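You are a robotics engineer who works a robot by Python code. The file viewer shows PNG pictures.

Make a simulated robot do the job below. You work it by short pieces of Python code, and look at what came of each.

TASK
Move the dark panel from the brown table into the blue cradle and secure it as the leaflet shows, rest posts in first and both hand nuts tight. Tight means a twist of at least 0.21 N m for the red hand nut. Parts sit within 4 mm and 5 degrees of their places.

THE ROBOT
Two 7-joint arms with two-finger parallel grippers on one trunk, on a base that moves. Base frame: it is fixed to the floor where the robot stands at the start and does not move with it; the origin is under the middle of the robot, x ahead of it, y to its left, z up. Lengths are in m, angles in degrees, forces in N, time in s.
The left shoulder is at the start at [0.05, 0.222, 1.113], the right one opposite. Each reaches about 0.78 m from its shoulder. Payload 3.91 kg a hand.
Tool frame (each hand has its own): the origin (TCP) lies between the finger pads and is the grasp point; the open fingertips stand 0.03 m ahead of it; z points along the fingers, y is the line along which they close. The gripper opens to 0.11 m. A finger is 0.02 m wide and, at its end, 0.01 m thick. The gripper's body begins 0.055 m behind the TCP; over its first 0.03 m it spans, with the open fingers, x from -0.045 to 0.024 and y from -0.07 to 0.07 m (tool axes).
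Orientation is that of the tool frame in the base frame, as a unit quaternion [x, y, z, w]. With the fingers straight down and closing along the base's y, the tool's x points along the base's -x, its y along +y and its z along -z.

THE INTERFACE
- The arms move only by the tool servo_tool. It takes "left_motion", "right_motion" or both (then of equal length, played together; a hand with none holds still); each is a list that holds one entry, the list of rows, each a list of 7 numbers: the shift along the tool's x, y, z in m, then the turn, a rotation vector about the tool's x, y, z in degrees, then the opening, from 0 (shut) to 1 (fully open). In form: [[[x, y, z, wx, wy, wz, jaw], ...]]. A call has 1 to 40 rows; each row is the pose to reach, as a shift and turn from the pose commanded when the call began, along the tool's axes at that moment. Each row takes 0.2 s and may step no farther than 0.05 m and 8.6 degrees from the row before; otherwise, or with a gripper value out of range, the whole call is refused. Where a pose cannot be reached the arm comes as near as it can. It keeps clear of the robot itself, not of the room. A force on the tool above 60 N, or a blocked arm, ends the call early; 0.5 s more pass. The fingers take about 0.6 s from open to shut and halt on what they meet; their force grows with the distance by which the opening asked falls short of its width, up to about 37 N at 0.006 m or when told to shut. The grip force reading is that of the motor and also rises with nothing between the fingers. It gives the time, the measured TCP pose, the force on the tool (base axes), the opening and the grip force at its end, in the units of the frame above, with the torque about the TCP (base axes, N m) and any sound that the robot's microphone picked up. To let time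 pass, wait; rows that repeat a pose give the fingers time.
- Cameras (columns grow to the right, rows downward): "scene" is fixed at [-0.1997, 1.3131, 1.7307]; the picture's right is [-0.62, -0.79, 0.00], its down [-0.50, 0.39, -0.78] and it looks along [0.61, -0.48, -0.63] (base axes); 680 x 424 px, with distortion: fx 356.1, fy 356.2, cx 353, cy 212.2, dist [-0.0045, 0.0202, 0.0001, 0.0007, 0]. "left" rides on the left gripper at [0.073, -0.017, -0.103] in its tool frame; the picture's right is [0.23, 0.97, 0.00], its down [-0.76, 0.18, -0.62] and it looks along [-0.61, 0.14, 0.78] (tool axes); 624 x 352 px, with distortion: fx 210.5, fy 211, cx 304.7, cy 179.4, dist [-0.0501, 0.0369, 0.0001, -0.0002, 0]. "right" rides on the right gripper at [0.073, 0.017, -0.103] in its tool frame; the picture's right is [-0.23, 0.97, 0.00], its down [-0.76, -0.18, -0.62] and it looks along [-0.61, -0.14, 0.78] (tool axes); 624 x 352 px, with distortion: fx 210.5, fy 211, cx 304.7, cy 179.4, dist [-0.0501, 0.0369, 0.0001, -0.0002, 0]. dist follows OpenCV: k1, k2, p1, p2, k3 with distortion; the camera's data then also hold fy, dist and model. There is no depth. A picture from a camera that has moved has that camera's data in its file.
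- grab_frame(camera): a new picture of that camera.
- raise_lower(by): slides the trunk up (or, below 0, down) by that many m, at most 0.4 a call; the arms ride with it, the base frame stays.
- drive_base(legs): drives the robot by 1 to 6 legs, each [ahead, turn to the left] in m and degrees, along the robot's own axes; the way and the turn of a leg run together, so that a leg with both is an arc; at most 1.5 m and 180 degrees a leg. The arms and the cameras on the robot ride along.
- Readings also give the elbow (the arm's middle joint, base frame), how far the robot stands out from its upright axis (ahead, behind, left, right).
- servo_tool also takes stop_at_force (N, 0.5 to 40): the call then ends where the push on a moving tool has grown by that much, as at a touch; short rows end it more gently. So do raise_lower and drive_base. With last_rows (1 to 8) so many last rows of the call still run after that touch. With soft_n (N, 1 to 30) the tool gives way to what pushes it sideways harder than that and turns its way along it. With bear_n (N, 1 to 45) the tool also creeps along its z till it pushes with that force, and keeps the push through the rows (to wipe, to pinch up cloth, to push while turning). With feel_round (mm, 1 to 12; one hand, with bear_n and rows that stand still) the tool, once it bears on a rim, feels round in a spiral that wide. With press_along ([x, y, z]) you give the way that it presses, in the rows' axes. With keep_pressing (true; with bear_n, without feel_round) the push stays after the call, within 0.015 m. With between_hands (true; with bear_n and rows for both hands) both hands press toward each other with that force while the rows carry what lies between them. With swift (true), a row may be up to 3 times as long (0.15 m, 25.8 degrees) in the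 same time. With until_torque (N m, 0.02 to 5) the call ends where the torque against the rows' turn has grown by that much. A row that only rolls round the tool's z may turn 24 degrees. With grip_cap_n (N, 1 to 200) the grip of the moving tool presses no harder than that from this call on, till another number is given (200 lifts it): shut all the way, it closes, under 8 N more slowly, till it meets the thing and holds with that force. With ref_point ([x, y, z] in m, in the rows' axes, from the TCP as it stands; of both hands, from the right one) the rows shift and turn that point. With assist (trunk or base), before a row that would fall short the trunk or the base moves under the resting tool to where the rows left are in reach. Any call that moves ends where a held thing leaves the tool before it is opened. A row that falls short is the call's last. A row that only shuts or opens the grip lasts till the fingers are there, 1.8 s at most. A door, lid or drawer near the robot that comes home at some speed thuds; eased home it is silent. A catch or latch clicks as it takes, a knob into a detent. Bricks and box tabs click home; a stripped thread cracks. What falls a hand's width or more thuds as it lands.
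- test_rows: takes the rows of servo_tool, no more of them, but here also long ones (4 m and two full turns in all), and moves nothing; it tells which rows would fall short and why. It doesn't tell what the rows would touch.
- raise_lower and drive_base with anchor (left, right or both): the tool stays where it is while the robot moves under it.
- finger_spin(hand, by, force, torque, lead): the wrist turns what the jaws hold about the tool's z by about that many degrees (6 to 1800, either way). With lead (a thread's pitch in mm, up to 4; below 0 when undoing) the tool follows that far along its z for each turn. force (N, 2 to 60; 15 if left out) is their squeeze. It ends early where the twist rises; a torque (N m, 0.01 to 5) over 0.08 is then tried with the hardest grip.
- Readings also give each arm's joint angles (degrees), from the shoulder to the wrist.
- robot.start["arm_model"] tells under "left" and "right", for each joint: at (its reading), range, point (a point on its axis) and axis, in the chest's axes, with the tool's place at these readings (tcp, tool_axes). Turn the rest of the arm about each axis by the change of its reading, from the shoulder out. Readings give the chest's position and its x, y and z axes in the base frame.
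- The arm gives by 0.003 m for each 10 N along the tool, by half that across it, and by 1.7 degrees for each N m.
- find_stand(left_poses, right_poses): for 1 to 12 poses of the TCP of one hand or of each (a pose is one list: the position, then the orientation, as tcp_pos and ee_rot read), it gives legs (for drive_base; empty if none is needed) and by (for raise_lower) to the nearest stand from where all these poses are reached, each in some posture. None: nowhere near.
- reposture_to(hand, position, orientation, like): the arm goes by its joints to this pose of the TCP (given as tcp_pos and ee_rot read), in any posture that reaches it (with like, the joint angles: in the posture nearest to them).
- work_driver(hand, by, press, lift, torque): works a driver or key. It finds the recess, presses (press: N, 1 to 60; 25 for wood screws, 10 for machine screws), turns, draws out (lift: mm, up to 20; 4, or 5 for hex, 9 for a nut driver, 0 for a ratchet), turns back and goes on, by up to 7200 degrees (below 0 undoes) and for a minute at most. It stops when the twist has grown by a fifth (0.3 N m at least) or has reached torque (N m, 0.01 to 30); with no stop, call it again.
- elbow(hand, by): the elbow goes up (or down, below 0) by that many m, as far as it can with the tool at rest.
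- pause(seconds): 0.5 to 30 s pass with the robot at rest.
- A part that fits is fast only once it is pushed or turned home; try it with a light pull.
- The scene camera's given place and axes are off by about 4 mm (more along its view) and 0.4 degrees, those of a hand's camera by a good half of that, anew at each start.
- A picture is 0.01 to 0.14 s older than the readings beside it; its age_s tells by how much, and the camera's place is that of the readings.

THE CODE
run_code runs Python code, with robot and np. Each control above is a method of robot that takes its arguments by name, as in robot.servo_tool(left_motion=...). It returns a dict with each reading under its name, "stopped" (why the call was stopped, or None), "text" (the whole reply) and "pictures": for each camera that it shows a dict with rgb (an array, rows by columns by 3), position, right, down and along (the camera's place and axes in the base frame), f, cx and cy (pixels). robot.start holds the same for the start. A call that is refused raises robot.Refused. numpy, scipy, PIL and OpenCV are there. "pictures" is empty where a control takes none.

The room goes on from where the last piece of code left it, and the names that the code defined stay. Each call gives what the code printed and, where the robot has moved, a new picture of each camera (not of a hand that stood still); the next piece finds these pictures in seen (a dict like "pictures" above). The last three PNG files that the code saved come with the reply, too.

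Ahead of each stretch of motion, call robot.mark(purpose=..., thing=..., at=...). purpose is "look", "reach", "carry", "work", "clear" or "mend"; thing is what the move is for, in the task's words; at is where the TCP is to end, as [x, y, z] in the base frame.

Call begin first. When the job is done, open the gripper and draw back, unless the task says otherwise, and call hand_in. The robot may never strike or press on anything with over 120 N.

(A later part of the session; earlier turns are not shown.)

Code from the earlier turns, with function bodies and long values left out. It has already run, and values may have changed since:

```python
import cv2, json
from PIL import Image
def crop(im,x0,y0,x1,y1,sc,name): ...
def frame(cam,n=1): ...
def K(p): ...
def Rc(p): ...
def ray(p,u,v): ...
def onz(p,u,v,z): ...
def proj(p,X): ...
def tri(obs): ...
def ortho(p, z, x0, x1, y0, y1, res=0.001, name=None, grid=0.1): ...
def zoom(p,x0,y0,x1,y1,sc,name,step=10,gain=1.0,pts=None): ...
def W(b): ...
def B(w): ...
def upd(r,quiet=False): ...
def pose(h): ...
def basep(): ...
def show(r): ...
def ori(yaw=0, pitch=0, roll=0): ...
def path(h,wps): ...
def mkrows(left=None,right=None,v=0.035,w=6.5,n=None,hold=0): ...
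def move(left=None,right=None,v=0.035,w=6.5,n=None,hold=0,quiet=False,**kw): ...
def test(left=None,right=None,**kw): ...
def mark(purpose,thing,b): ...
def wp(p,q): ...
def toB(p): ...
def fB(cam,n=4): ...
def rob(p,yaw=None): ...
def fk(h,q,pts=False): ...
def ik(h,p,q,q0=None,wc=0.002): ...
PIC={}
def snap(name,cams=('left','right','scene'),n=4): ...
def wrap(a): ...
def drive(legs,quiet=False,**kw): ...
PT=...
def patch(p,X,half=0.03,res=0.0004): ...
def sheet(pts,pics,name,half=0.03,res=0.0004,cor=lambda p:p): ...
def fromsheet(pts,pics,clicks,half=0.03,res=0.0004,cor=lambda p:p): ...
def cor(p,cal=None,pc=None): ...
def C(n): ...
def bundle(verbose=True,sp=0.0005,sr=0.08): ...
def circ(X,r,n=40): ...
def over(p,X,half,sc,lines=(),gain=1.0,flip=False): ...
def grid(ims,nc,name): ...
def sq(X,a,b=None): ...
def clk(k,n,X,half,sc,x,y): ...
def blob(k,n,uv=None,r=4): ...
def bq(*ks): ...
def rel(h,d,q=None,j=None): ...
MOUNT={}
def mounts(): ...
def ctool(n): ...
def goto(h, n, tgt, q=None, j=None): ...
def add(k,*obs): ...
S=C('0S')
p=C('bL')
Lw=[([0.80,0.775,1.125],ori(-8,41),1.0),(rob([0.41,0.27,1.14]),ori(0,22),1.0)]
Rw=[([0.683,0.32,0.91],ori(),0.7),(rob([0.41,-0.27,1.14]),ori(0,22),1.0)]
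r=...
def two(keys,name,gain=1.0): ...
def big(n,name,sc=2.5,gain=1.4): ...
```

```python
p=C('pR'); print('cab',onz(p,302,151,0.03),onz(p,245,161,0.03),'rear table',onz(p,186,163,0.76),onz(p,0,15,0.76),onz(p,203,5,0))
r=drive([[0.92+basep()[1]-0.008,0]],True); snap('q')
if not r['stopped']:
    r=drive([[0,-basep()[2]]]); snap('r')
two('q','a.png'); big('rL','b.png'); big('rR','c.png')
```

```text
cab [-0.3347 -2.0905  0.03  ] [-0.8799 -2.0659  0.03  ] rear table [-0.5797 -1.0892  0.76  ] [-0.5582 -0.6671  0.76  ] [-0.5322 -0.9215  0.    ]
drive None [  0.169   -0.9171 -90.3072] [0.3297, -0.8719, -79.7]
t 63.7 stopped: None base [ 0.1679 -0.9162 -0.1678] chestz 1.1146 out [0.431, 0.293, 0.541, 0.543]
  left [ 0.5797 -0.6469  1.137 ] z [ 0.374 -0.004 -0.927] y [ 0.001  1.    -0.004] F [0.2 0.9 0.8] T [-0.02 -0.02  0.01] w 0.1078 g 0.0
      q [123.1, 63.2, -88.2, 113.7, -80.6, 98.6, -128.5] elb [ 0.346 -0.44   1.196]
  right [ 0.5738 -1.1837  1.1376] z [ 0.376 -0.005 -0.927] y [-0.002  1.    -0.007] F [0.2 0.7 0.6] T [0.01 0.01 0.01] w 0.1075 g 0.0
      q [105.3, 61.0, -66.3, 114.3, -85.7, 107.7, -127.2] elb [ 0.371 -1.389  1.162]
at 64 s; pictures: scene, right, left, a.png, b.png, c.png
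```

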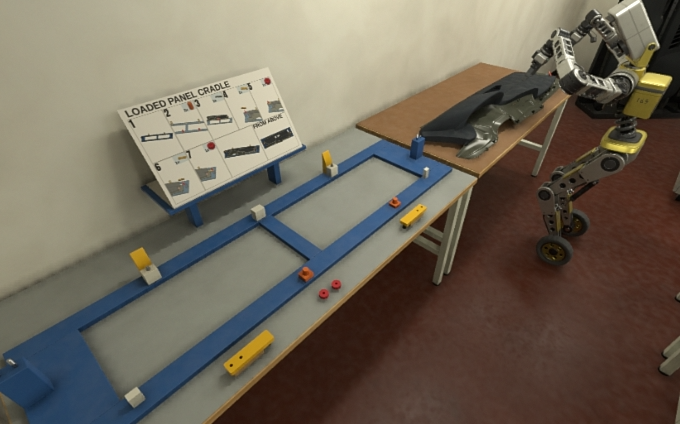

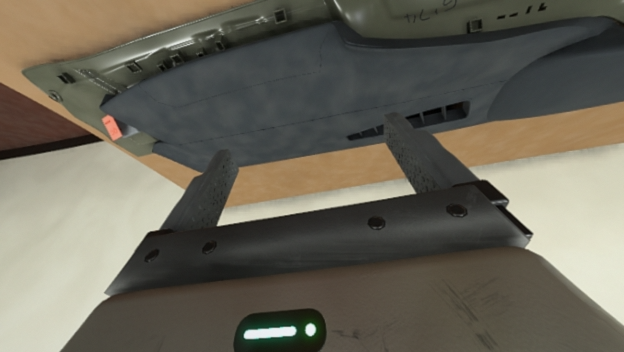

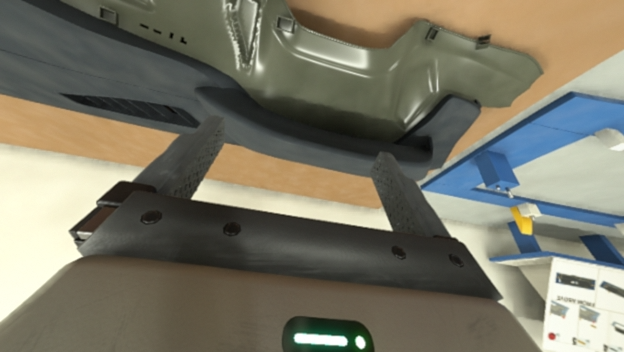

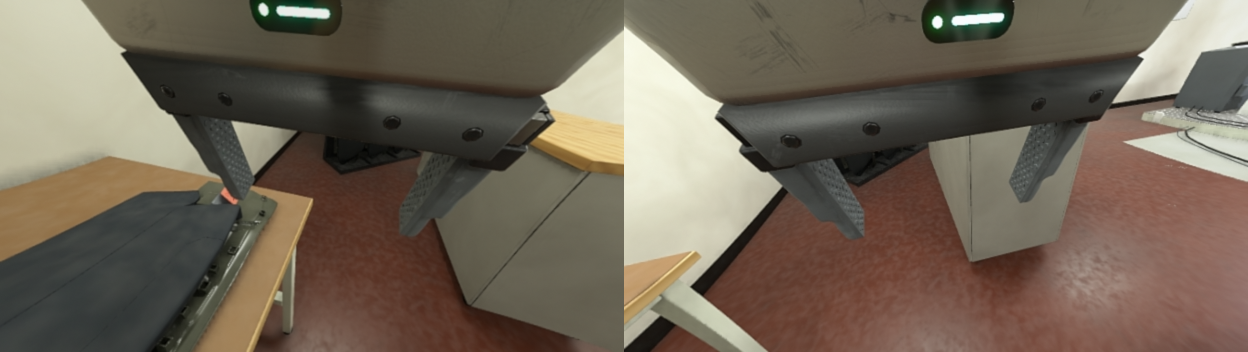

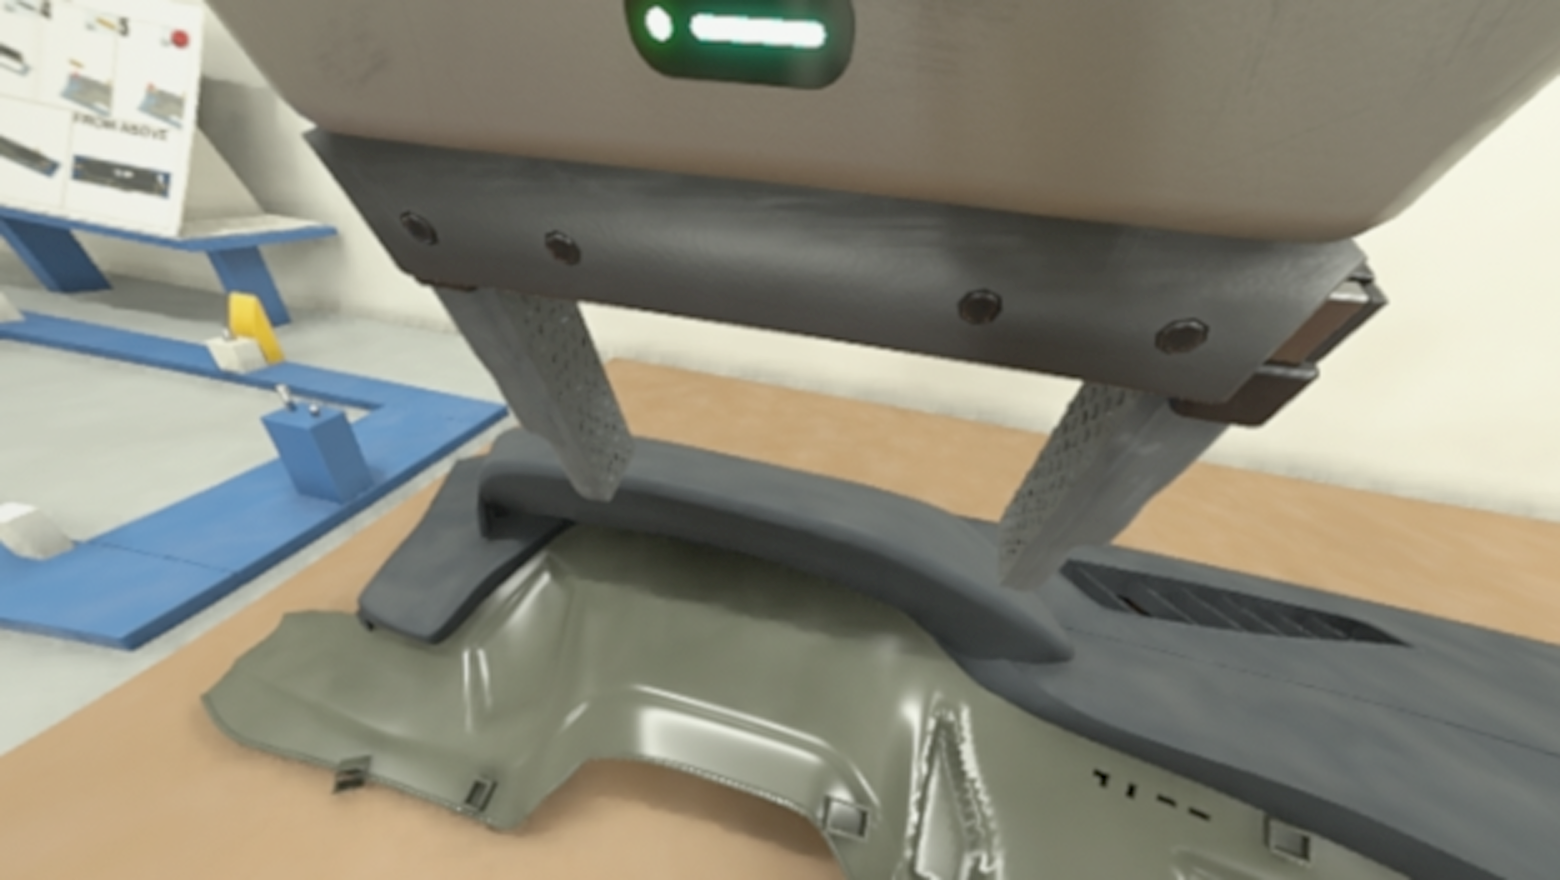

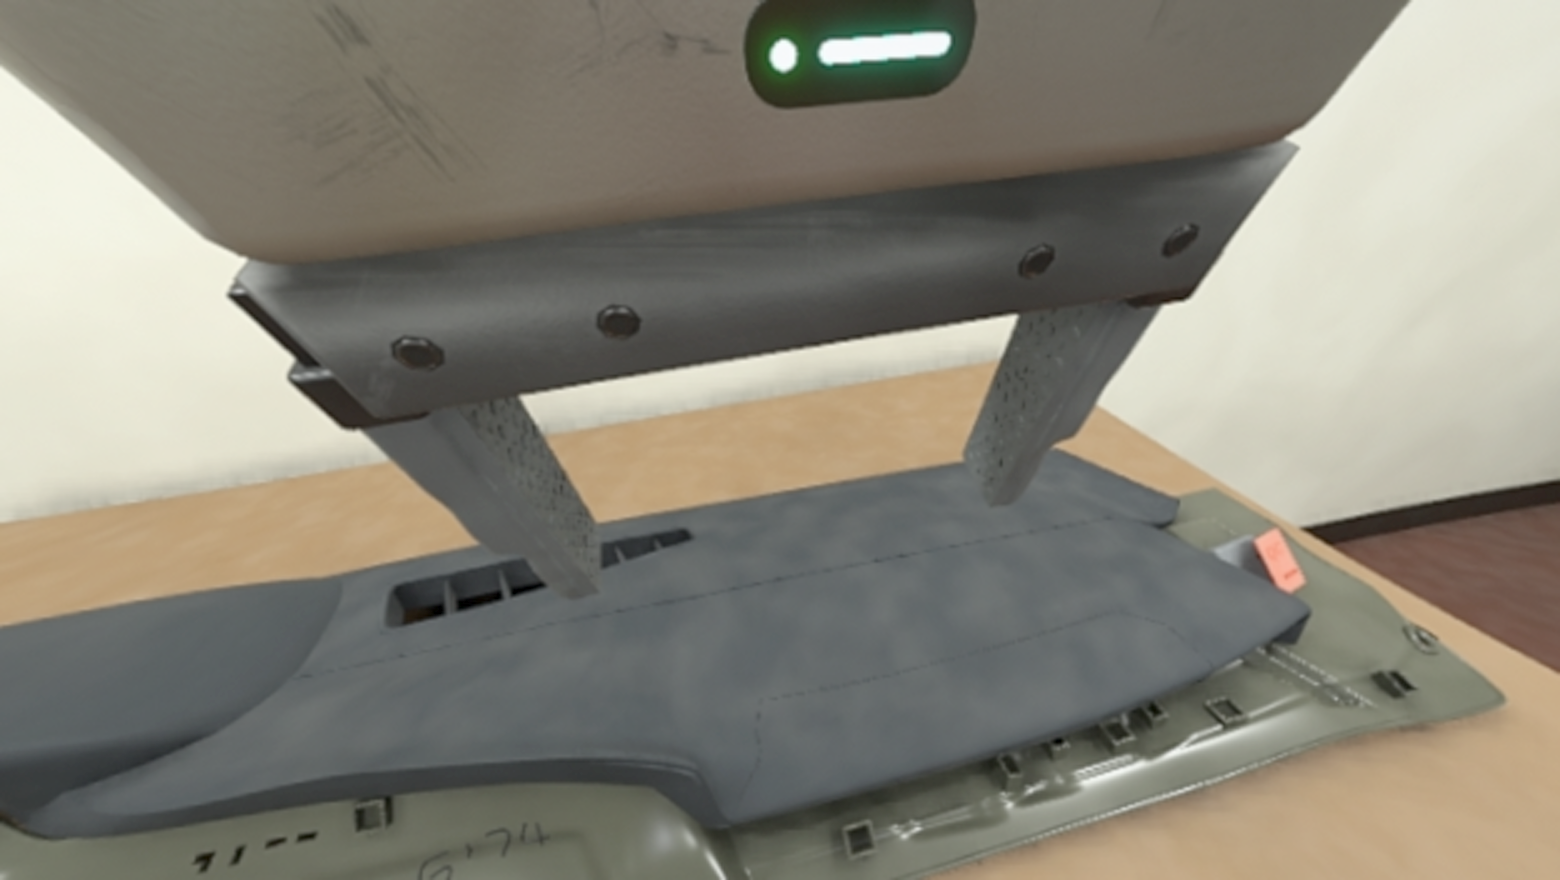

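```python
def view(n,X,fov=40,size=(800,560),gain=1.5,ret=False):
    p=C(n) if isinstance(n,str) else n; o=np.array(p['position']); a=np.array(X,float)-o; a/=np.linalg.norm(a); r=np.cross(a,[0,0,1]); r/=np.linalg.norm(r); d=np.cross(a,r)
    f=size[0]/2/np.tan(np.radians(fov/2)); U,V=np.meshgrid(np.arange(size[0])-size[0]/2,np.arange(size[1])-size[1]/2)
    P=o+a+U.ravel()[:,None]/f*r+V.ravel()[:,None]/f*d; uv=proj(p,P).astype(np.float32)
    im=cv2.remap(p['rgb'],uv[:,0].reshape(U.shape),uv[:,1].reshape(U.shape),cv2.INTER_CUBIC)
    im=(255*(im/255.)**(1/gain)).astype(np.uint8)
    if isinstance(n,str): cv2.putText(im,n,(4,16),0,0.6,(0,255,0),1)
    return dict(rgb=im,position=o,right=r,down=d,along=a,f=f,cx=size[0]/2,cy=size[1]/2,dist=np.zeros(5),src=n)
VS={}
def views(l,nc,name,size=(760,520),lines=(),pts=(),gain=1.5):
    vs=[view(n,X,fov,size,gain) for n,X,fov in l]; VS[name]=(vs,nc,size)
    ims=[v['rgb'].copy() for v in vs]
    for v,im in zip(vs,ims):
        for L in lines:
            uv=proj(v,L)
            if np.abs(uv).max()<5000: cv2.polylines(im,[(uv*16).round().astype(np.int32)],False,(0,255,0),1,cv2.LINE_AA,4)
        for k in pts:
            uv=proj(v,PT[k])[0].round().astype(int); cv2.drawMarker(im,tuple(uv),(255,0,255),cv2.MARKER_CROSS,7,1); cv2.putText(im,k,(int(uv[0])+4,int(uv[1])-4),0,0.35,(255,0,255),1)
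    grid(ims,nc,name)
def vobs(name,x,y):
    vs,nc,size=VS[name]; v=vs[int(y//size[1])*nc+int(x//size[0])]; d=ray(v,x%size[0],y%size[1]); uv=proj(C(v['src']),v['position']+d)[0]; return (v['src'],uv[0],uv[1])
def vadd(k,name,*cl): add(k,*[vobs(name,x,y) for x,y in cl])
def vz(name,x,y,z):
    n,u,v=vobs(name,x,y); return onz(C(n),u,v,z)
views([('oR',[0.75,-0.55,0.86],36),('oL',[0.78,-0.4,0.85],45),('nR',[0.82,-0.4,0.85],45),('rS',[0.78,-0.6,0.85],22)],2,'a.png')
views([('pR',[0.72,-1.35,0.85],30),('qL',[0.74,-1.5,0.84],60),('aR',[0.68,-1.1,0.83],30),('rR',[0.75,-1.55,0.84],45)],2,'b.png')
```

```text
at 64 s; pictures: a.png, b.png
```

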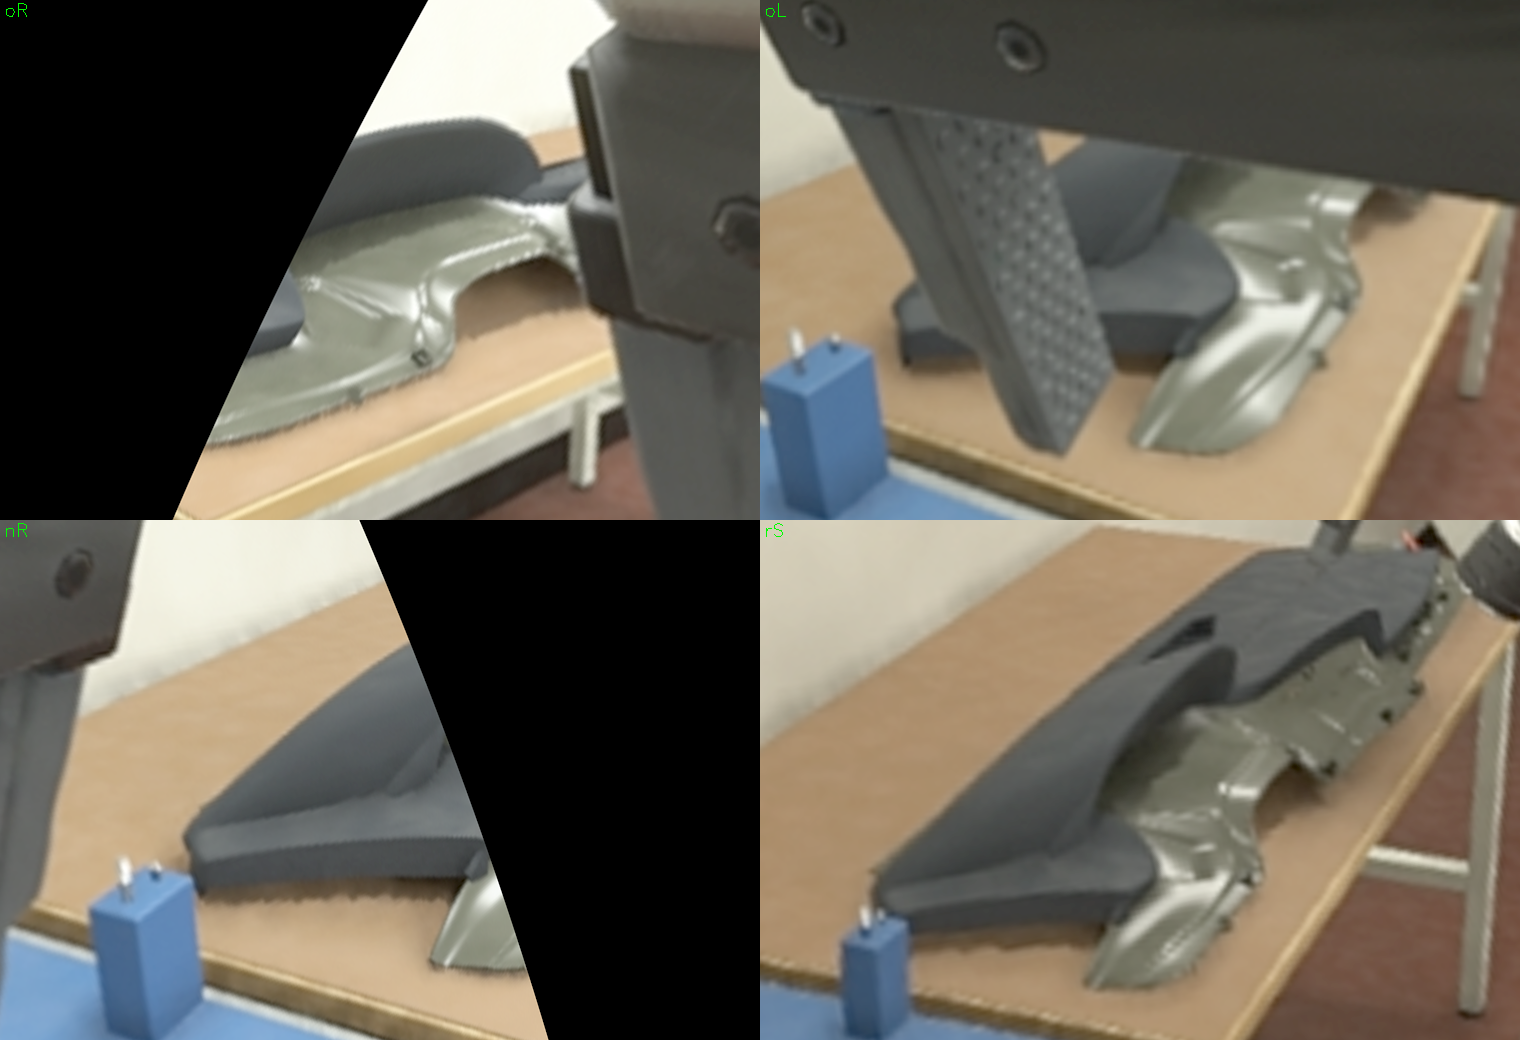

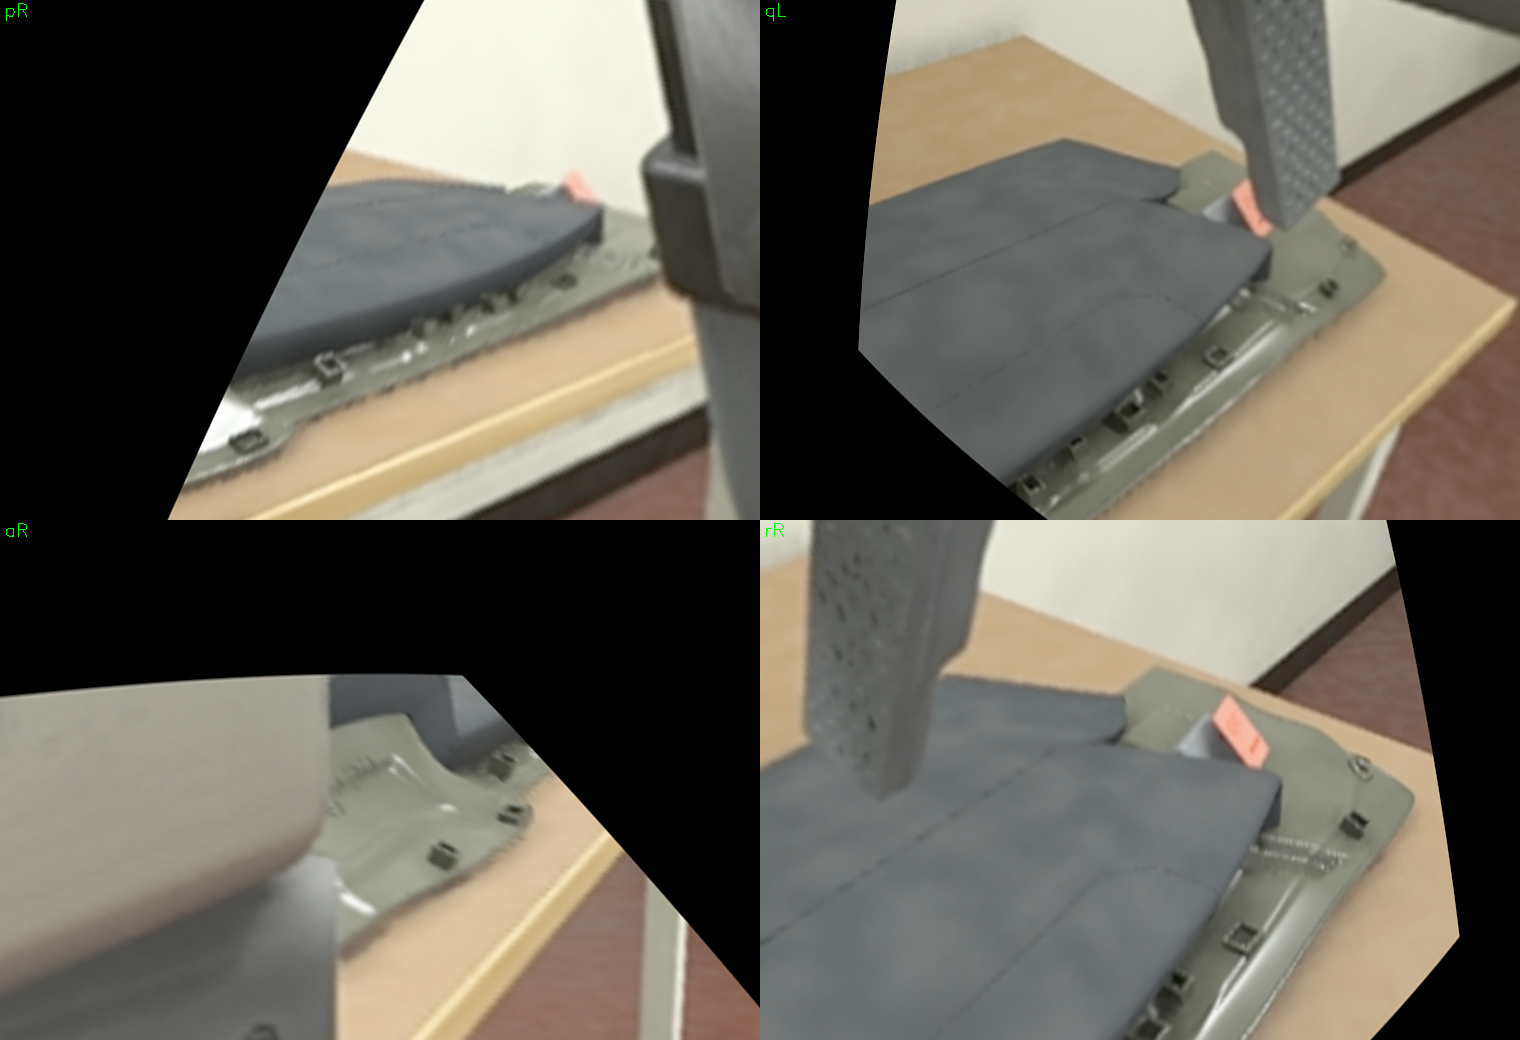

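```python
vadd('P_padFR','b.png',(603,207),(1270,243),(1281,775))
vadd('P_padBR','b.png',(1065,139),(955,675))
vadd('P_wing','b.png',(1180,170),(1125,697))
vadd('P_olBR','b.png',(1212,150),(1155,666))
vadd('P_olFR','b.png',(1386,272),(1414,799))
vadd('P_c1','b.png',(566,281),(1216,356),(1242,936))
vadd('P_c0','b.png',(1329,288),(1355,823))
vadd('P_ring','b.png',(1347,244),(1360,766))
vadd('P_tag','b.png',(577,170),(1229,695))
vadd('P_c6','b.png',(331,365),(503,764))
vadd('P_c7','b.png',(248,439),(511,813))
vadd('P_notch','b.png',(1168,202),(1114,742))
vadd('P_tip','a.png',(1130,439),(430,962),(1086,982))
vadd('P_BLbot','a.png',(905,364),(201,892))
vadd('P_BLtop','a.png',(892,305),(183,835),(872,885))
vadd('P_cL1','a.png',(421,356),(1349,298),(1251,879))
vadd('P_cL0','a.png',(354,394),(1320,356),(1226,922))
vadd('studR','a.png',(794,330),(123,859)); vadd('dowR','a.png',(834,335),(155,864))
views([('rL',[0.76,-0.42,0.86],62),('rL',[0.8,-0.85,0.86],62),('pL',[0.76,-0.85,0.86],66),('rR',[0.82,-0.95,0.86],62)],2,'a.png',pts=[k for k in PT if k.startswith('P_')])
```

```text
P_padFR [ 0.6664 -1.5785  0.8627] [(-0.36, 0.34), (-0.21, 0.19), (1.91, -0.01)]
P_padBR [ 0.9154 -1.5501  0.8606] [(-0.02, -0.07), (-0.02, 0.06)]
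P_wing [ 0.8054 -1.6079  0.853 ] [(0.01, 0.04), (0.01, -0.04)]
P_olBR [ 0.8278 -1.6766  0.8379] [(-0.01, -0.04), (-0.01, 0.04)]
P_olFR [ 0.6118 -1.6867  0.8024] [(-0.1, -0.47), (-0.13, 0.81)]
P_c1 [ 0.6334 -1.4858  0.8215] [(0.0, 0.07), (-0.25, 0.49), (0.73, -0.32)]
P_c0 [ 0.6245 -1.6131  0.8215] [(0.1, 0.35), (0.07, -0.54)]
P_ring [ 0.6498 -1.6741  0.8205] [(-0.0, -0.02), (-0.01, 0.03)]
P_tag [ 0.7277 -1.6167  0.8787] [(-0.39, 0.26), (1.06, 0.02)]
P_c6 [ 0.623  -1.209   0.8236] [(-0.55, -0.28), (-0.22, 0.53)]
P_c7 [ 0.5821 -1.1001  0.8159] [(-0.11, 0.01), (0.02, 0.01)]
P_notch [ 0.8024 -1.5904  0.8248] [(0.03, 0.12), (0.03, -0.12)]
P_tip [ 0.6826 -0.1961  0.814 ] [(-0.14, -0.48), (-2.23, 0.06), (-0.54, 0.01)]
P_BLbot [ 0.8891 -0.1997  0.8174] [(-0.02, -0.07), (-0.02, 0.08)]
P_BLtop [ 0.9259 -0.2308  0.8514] [(0.42, 0.99), (-0.57, 1.15), (-0.05, 1.37)]
P_cL1 [ 0.5977 -0.4508  0.8253] [(0.19, 1.0), (0.03, -1.25), (-0.03, -0.3)]
P_cL0 [ 0.5963 -0.3649  0.814 ] [(0.13, 1.02), (-0.04, -0.81), (-0.16, -0.0)]
studR [ 0.8411 -0.062   0.9286] [(-1.22, 1.3), (-0.3, 0.14), (-0.87, -0.61), (0.02, 0.26)]
dowR [ 0.8418 -0.0923  0.9095] [(-0.47, 1.18), (-0.15, 0.12), (-0.74, -0.58), (-0.08, 0.22)]
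at 64 s; pictures: a.png
```

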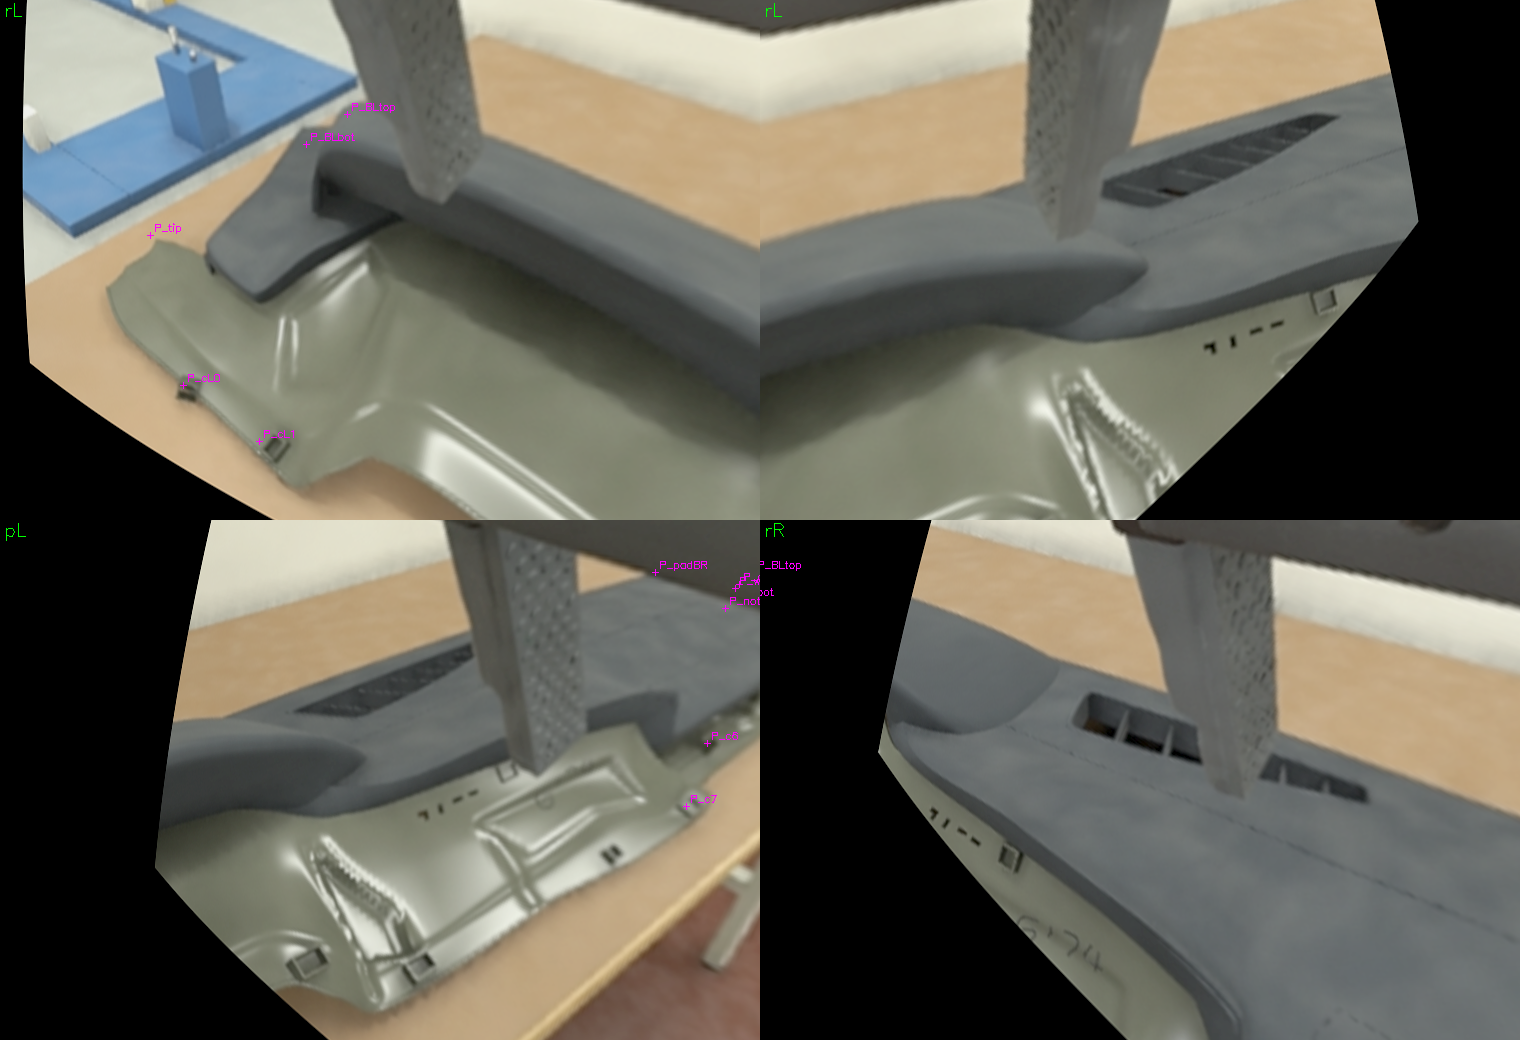

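```python
A='a.png'
vadd('P_tip',A,(156,240)); vadd('P_cL0',A,(187,390)); vadd('P_cL1',A,(275,447))
vadd('studR',A,(172,30)); vadd('dowR',A,(192,50))
vadd('P_m1',A,(1211,347),(424,815),(935,813))
vadd('P_m2',A,(1233,341),(441,809),(945,821))
vadd('P_m3',A,(1256,330),(457,799),(962,832))
vadd('P_m4',A,(1277,324),(473,793),(975,841))
vadd('P_sq',A,(1324,300),(508,770),(1011,857))
vadd('P_vFR',A,(1340,117),(1368,803))
vadd('P_vBR',A,(1310,114),(1365,785))
vadd('P_vFL',A,(1145,207),(358,717),(1071,728))
vadd('P_vBL',A,(296,711),(1088,692))
vadd('P_hoodR',A,(1149,267),(365,761),(905,723))
vadd('P_step',A,(675,696),(1238,1000))
vadd('P_stepb',A,(634,727),(1197,999))
# epipolar estimates along the hood edge
for xy in [(335,160),(420,170),(600,250),(750,325)]:
    print(xy,[vz(A,*xy,z).round(3) for z in(0.90,0.93,0.96)])
print('table back corner',vz(A,483,34,0.80),vz(A,483,34,0.79))
```

```text
P_tip [ 0.685  -0.2019  0.8097] [(-0.34, -0.38), (-2.12, 0.15), (-0.56, 0.15), (-0.14, 0.31)]
P_cL0 [ 0.5974 -0.368   0.812 ] [(-0.87, 1.18), (0.01, -0.82), (-0.17, 0.05), (-0.16, 1.24)]
P_cL1 [ 0.6018 -0.4592  0.8211] [(-1.06, 1.26), (0.55, -1.11), (-0.28, -0.4), (1.17, -0.64)]
studR [ 0.839  -0.0597  0.9295] [(-1.72, 1.32), (-0.17, 0.27), (-0.77, -0.92), (0.07, -0.01), (-0.42, 0.74)]
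dowR [ 0.8387 -0.0881  0.9122] [(-1.49, 1.93), (-0.02, 0.12), (-0.24, -0.71), (0.13, 0.22), (-0.15, -0.43)]
P_m1 [ 0.6906 -0.8432  0.8703] [(0.12, 0.21), (0.18, 0.22), (0.17, -0.73)]
P_m2 [ 0.6864 -0.8583  0.8721] [(0.09, 0.28), (0.36, 0.3), (0.28, -1.19)]
P_m3 [ 0.6859 -0.8774  0.8727] [(0.19, 0.03), (-0.09, 0.07), (-0.04, 0.08)]
P_m4 [ 0.6828 -0.8932  0.8736] [(0.08, 0.21), (0.09, 0.09), (0.08, -0.45)]
P_sq [ 0.6795 -0.9319  0.8818] [(-0.75, 0.21), (0.19, -0.29), (0.14, -0.39)]
P_vFR [ 0.8722 -1.1251  0.8768] [(0.01, 0.38), (-0.05, -0.31)]
P_vBR [ 0.9042 -1.1153  0.8674] [(-0.01, 0.38), (-0.05, -0.33)]
P_vFL [ 0.8285 -0.8737  0.8838] [(-0.9, -1.27), (0.4, -0.83), (0.24, 1.53)]
P_vBL [ 0.8956 -0.8423  0.8713] [(-0.04, -0.03), (0.01, 0.04)]
P_hoodR [ 0.7165 -0.8063  0.9316] [(3.53, -2.72), (-2.05, 2.22), (-2.64, 4.69)]
P_step [ 0.6414 -1.1185  0.9123] [(1.14, 0.79), (-0.55, -3.35)]
P_stepb [ 0.6551 -1.0916  0.8764] [(0.11, 0.07), (-0.04, -0.3)]
(335, 160) [array([ 0.799, -0.336,  0.9  ]), array([ 0.767, -0.368,  0.93 ]), array([ 0.735, -0.401,  0.96 ])]
(420, 170) [array([ 0.834, -0.401,  0.9  ]), array([ 0.799, -0.427,  0.93 ]), array([ 0.763, -0.453,  0.96 ])]
(600, 250) [array([ 0.838, -0.563,  0.9  ]), array([ 0.802, -0.573,  0.93 ]), array([ 0.766, -0.583,  0.96 ])]
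(750, 325) [array([ 0.834, -0.669,  0.9  ]), array([ 0.798, -0.669,  0.93 ]), array([ 0.762, -0.668,  0.96 ])]
table back corner [ 1.3115 -0.1607  0.8   ] [ 1.3323 -0.1482  0.79  ]
at 64 s; pictures: none, as the robot has not moved
```

```python
def vcam(h,t,q):
    a,b=MOUNT[h]; M=(q*b).as_matrix(); p=dict(PIC['r'+h[0].upper()]); p['position']=np.array(t)+q.apply(a); p['right'],p['down'],p['along']=M.T; return cor(p)
for pit in(45,55):
  for yy in(0.30,0.36):
    for h,s in(('left',1),('right',-1)):
        t=rob([0.70,s*yy,1.10]); q=ori(s*5,pit,-90*s); p=vcam(h,t,q)
        print(pit,yy,h,p['position'],proj(p,[[0.96,-0.935+s*0.425,0.82],[0.96,-0.935+s*0.33,0.82],[0.96,-0.935+s*0.52,0.82],[0.80,-0.935+s*0.425,0.87]]).round().tolist())
    test([(rob([0.70,yy,1.10]),ori(5,pit,-90))],[(rob([0.70,-yy,1.10]),ori(-5,pit,90))])
```

```text
45 0.3 left [ 0.8155 -0.6964  1.1837] [[354.0, 142.0], [379.0, 97.0], [336.0, 177.0], [416.0, 208.0]]
45 0.3 right [ 0.8126 -1.1418  1.1841] [[261.0, 154.0], [239.0, 113.0], [278.0, 186.0], [205.0, 219.0]]
every row is in reach
45 0.36 left [ 0.8157 -0.6364  1.1837] [[369.0, 115.0], [399.0, 59.0], [347.0, 156.0], [444.0, 180.0]]
45 0.36 right [ 0.8124 -1.2018  1.1841] [[248.0, 129.0], [221.0, 79.0], [268.0, 167.0], [181.0, 194.0]]
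every row is in reach
55 0.3 left [ 0.802  -0.6976  1.1721] [[379.0, 154.0], [408.0, 108.0], [357.0, 188.0], [438.0, 229.0]]
55 0.3 right [ 0.799  -1.1406  1.1722] [[238.0, 165.0], [212.0, 124.0], [258.0, 196.0], [185.0, 240.0]]
every row is in reach
55 0.36 left [ 0.8021 -0.6376  1.1721] [[396.0, 127.0], [432.0, 70.0], [370.0, 167.0], [472.0, 202.0]]
55 0.36 right [ 0.7988 -1.2006  1.1722] [[222.0, 141.0], [190.0, 91.0], [246.0, 178.0], [156.0, 216.0]]
every row is in reach
at 64 s; pictures: scene
```

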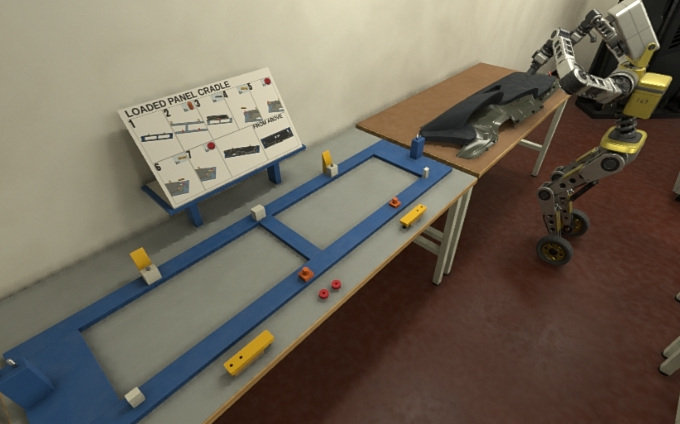

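```python
Lw=[(rob([0.70,0.33,1.11]),ori(5,36,-90))];Rw=[(rob([0.70,-0.33,1.11]),ori(-5,36,90))]
r=test(Lw,Rw)
if 'every row' in r['text']:
    mark('look','dark panel rear flange',Lw[0][0])
    move(Lw,Rw); snap('s',n=6)
    big('sL','a.png'); big('sR','b.png')
```

```text
every row is in reach
t 67.6 stopped: None base [ 0.1677 -0.9161 -0.1621] chestz 1.1145 out [0.77, 0.293, 0.402, 0.406]
  left [ 0.8693 -0.5871  1.1118] z [ 0.587  0.051 -0.808] y [-0.804 -0.075 -0.59 ] F [ 0.3 -0.6  0.3] T [-0.02 -0.04 -0.01] w 0.1078 g 0.0
      q [105.8, 28.6, -90.7, 38.0, -96.1, 70.2, -74.4] elb [ 0.481 -0.569  1.185]
  right [ 0.8677 -1.2486  1.113 ] z [ 0.586 -0.047 -0.809] y [ 0.806 -0.071  0.588] F [-0.   0.5 -1.1] T [ 0.01 -0.01  0.02] w 0.1075 g 0.1
      q [99.3, 27.1, -69.2, 36.6, -113.1, 76.1, -77.7] elb [ 0.488 -1.258  1.163]
  * left joints allow a turn about the tool's z of [90.0, -240.0]
  * right joints allow a turn about the tool's z of [250.0, -90.0]
at 68 s; pictures: scene, right, left, a.png, b.png
```

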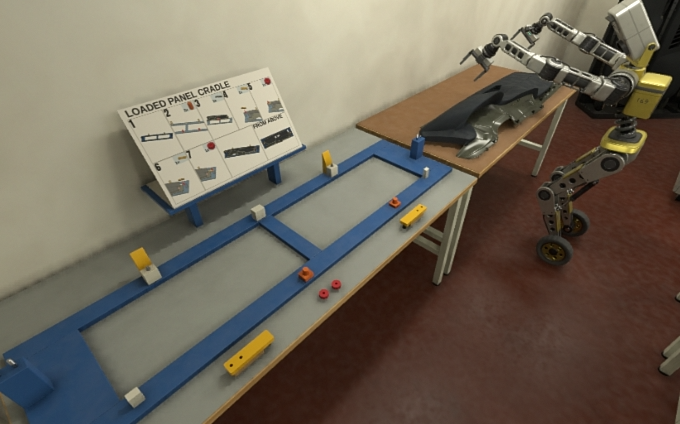

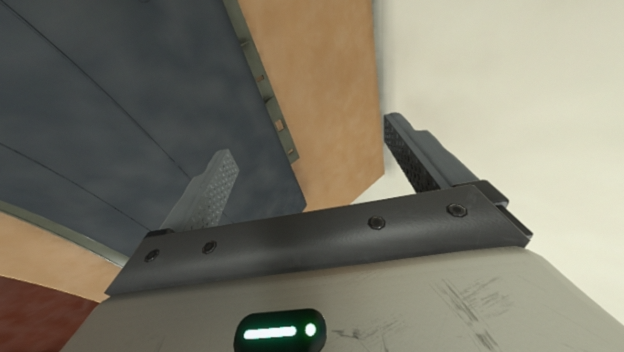

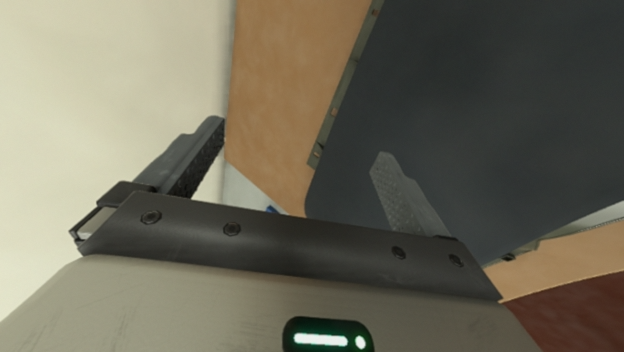

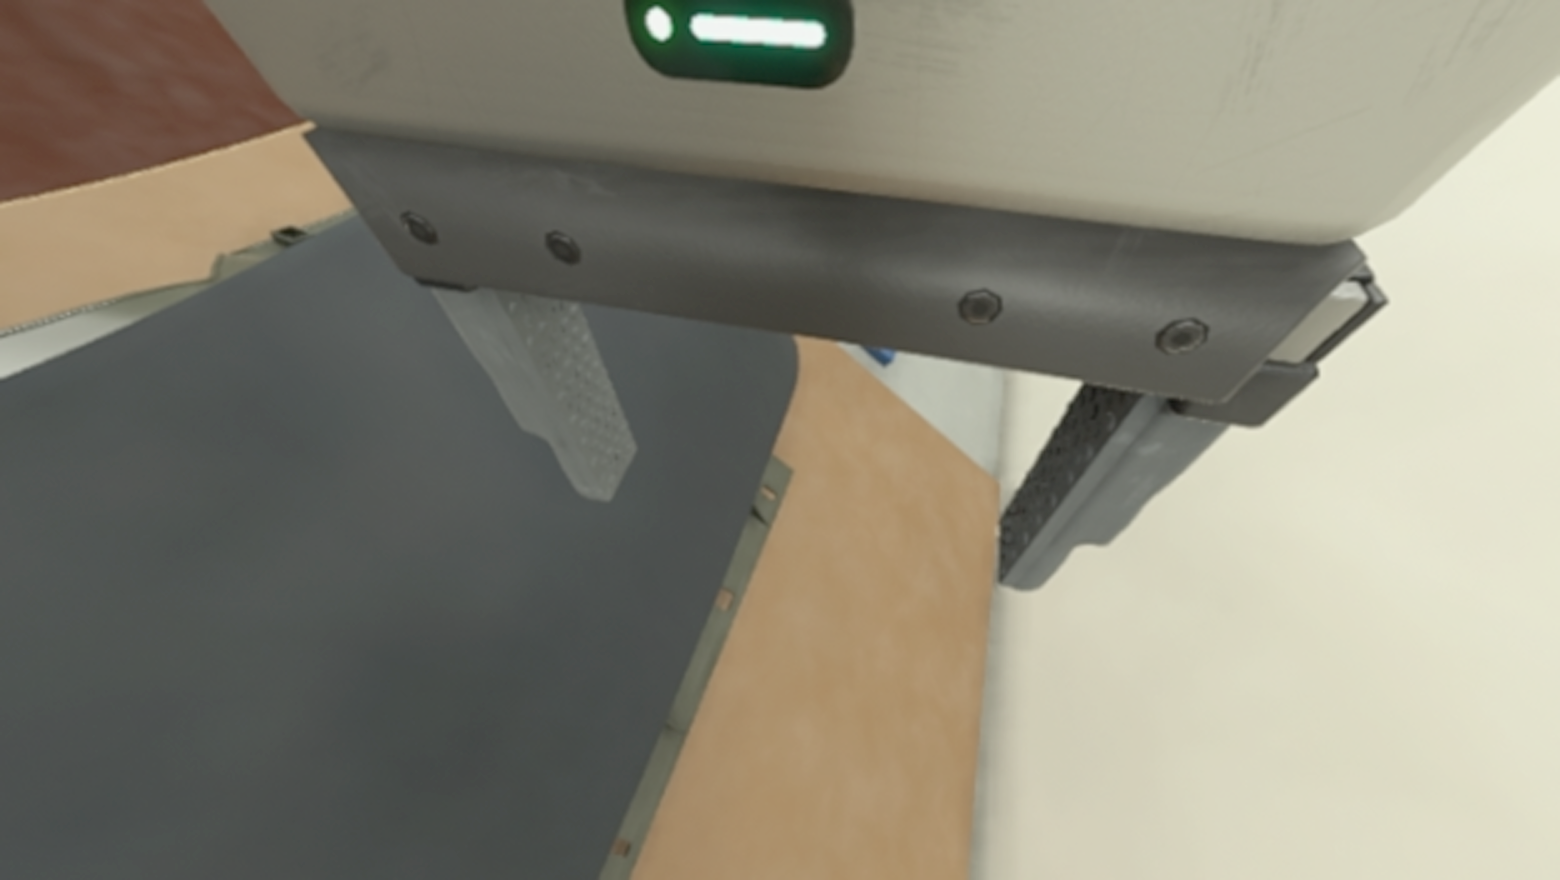

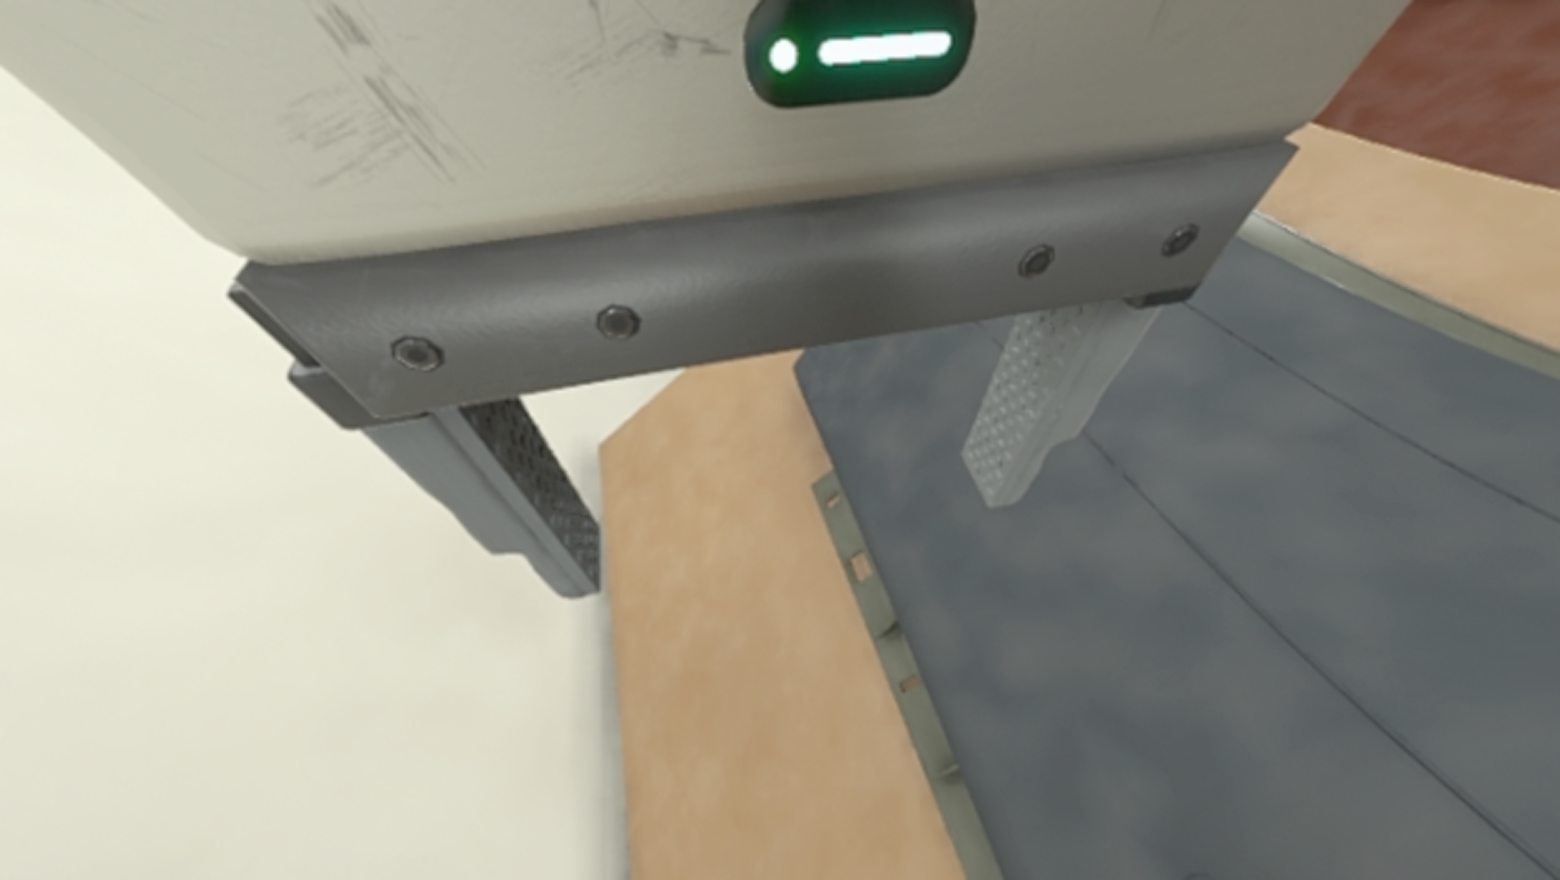

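```python
views([('sL',[0.96,-0.48,0.83],30),('sR',[0.96,-1.37,0.83],30),('rS',[0.95,-0.36,0.84],5),('nR',[0.95,-0.36,0.84],14)],2,'a.png',gain=1.6)
a=ortho(C('sL'),0.83,0.85,1.05,-0.80,-0.2,0.0004,grid=0.05); b=ortho(C('sR'),0.83,0.85,1.05,-1.65,-1.05,0.0004,grid=0.05)
Image.fromarray(np.vstack([a[:,:1500],b[:,:1500]])).save('b.png')
views([('nR',PT['pinR'],16),('nL',PT['pinR'],12),('rL',PT['pinR'],9),('0S',PT['pinR'],6),('kL',PT['pinR'],16),('kL',PT['pinL'],16),('0S',PT['pinL'],7),('nL',[0.89,1.54,0.93],14),('0S',[0.89,1.54,0.93],10)],3,'c.png',size=(500,400),pts=['pinR','pinL'],gain=1.2)
```

```text
at 68 s; pictures: a.png, b.png, c.png
```

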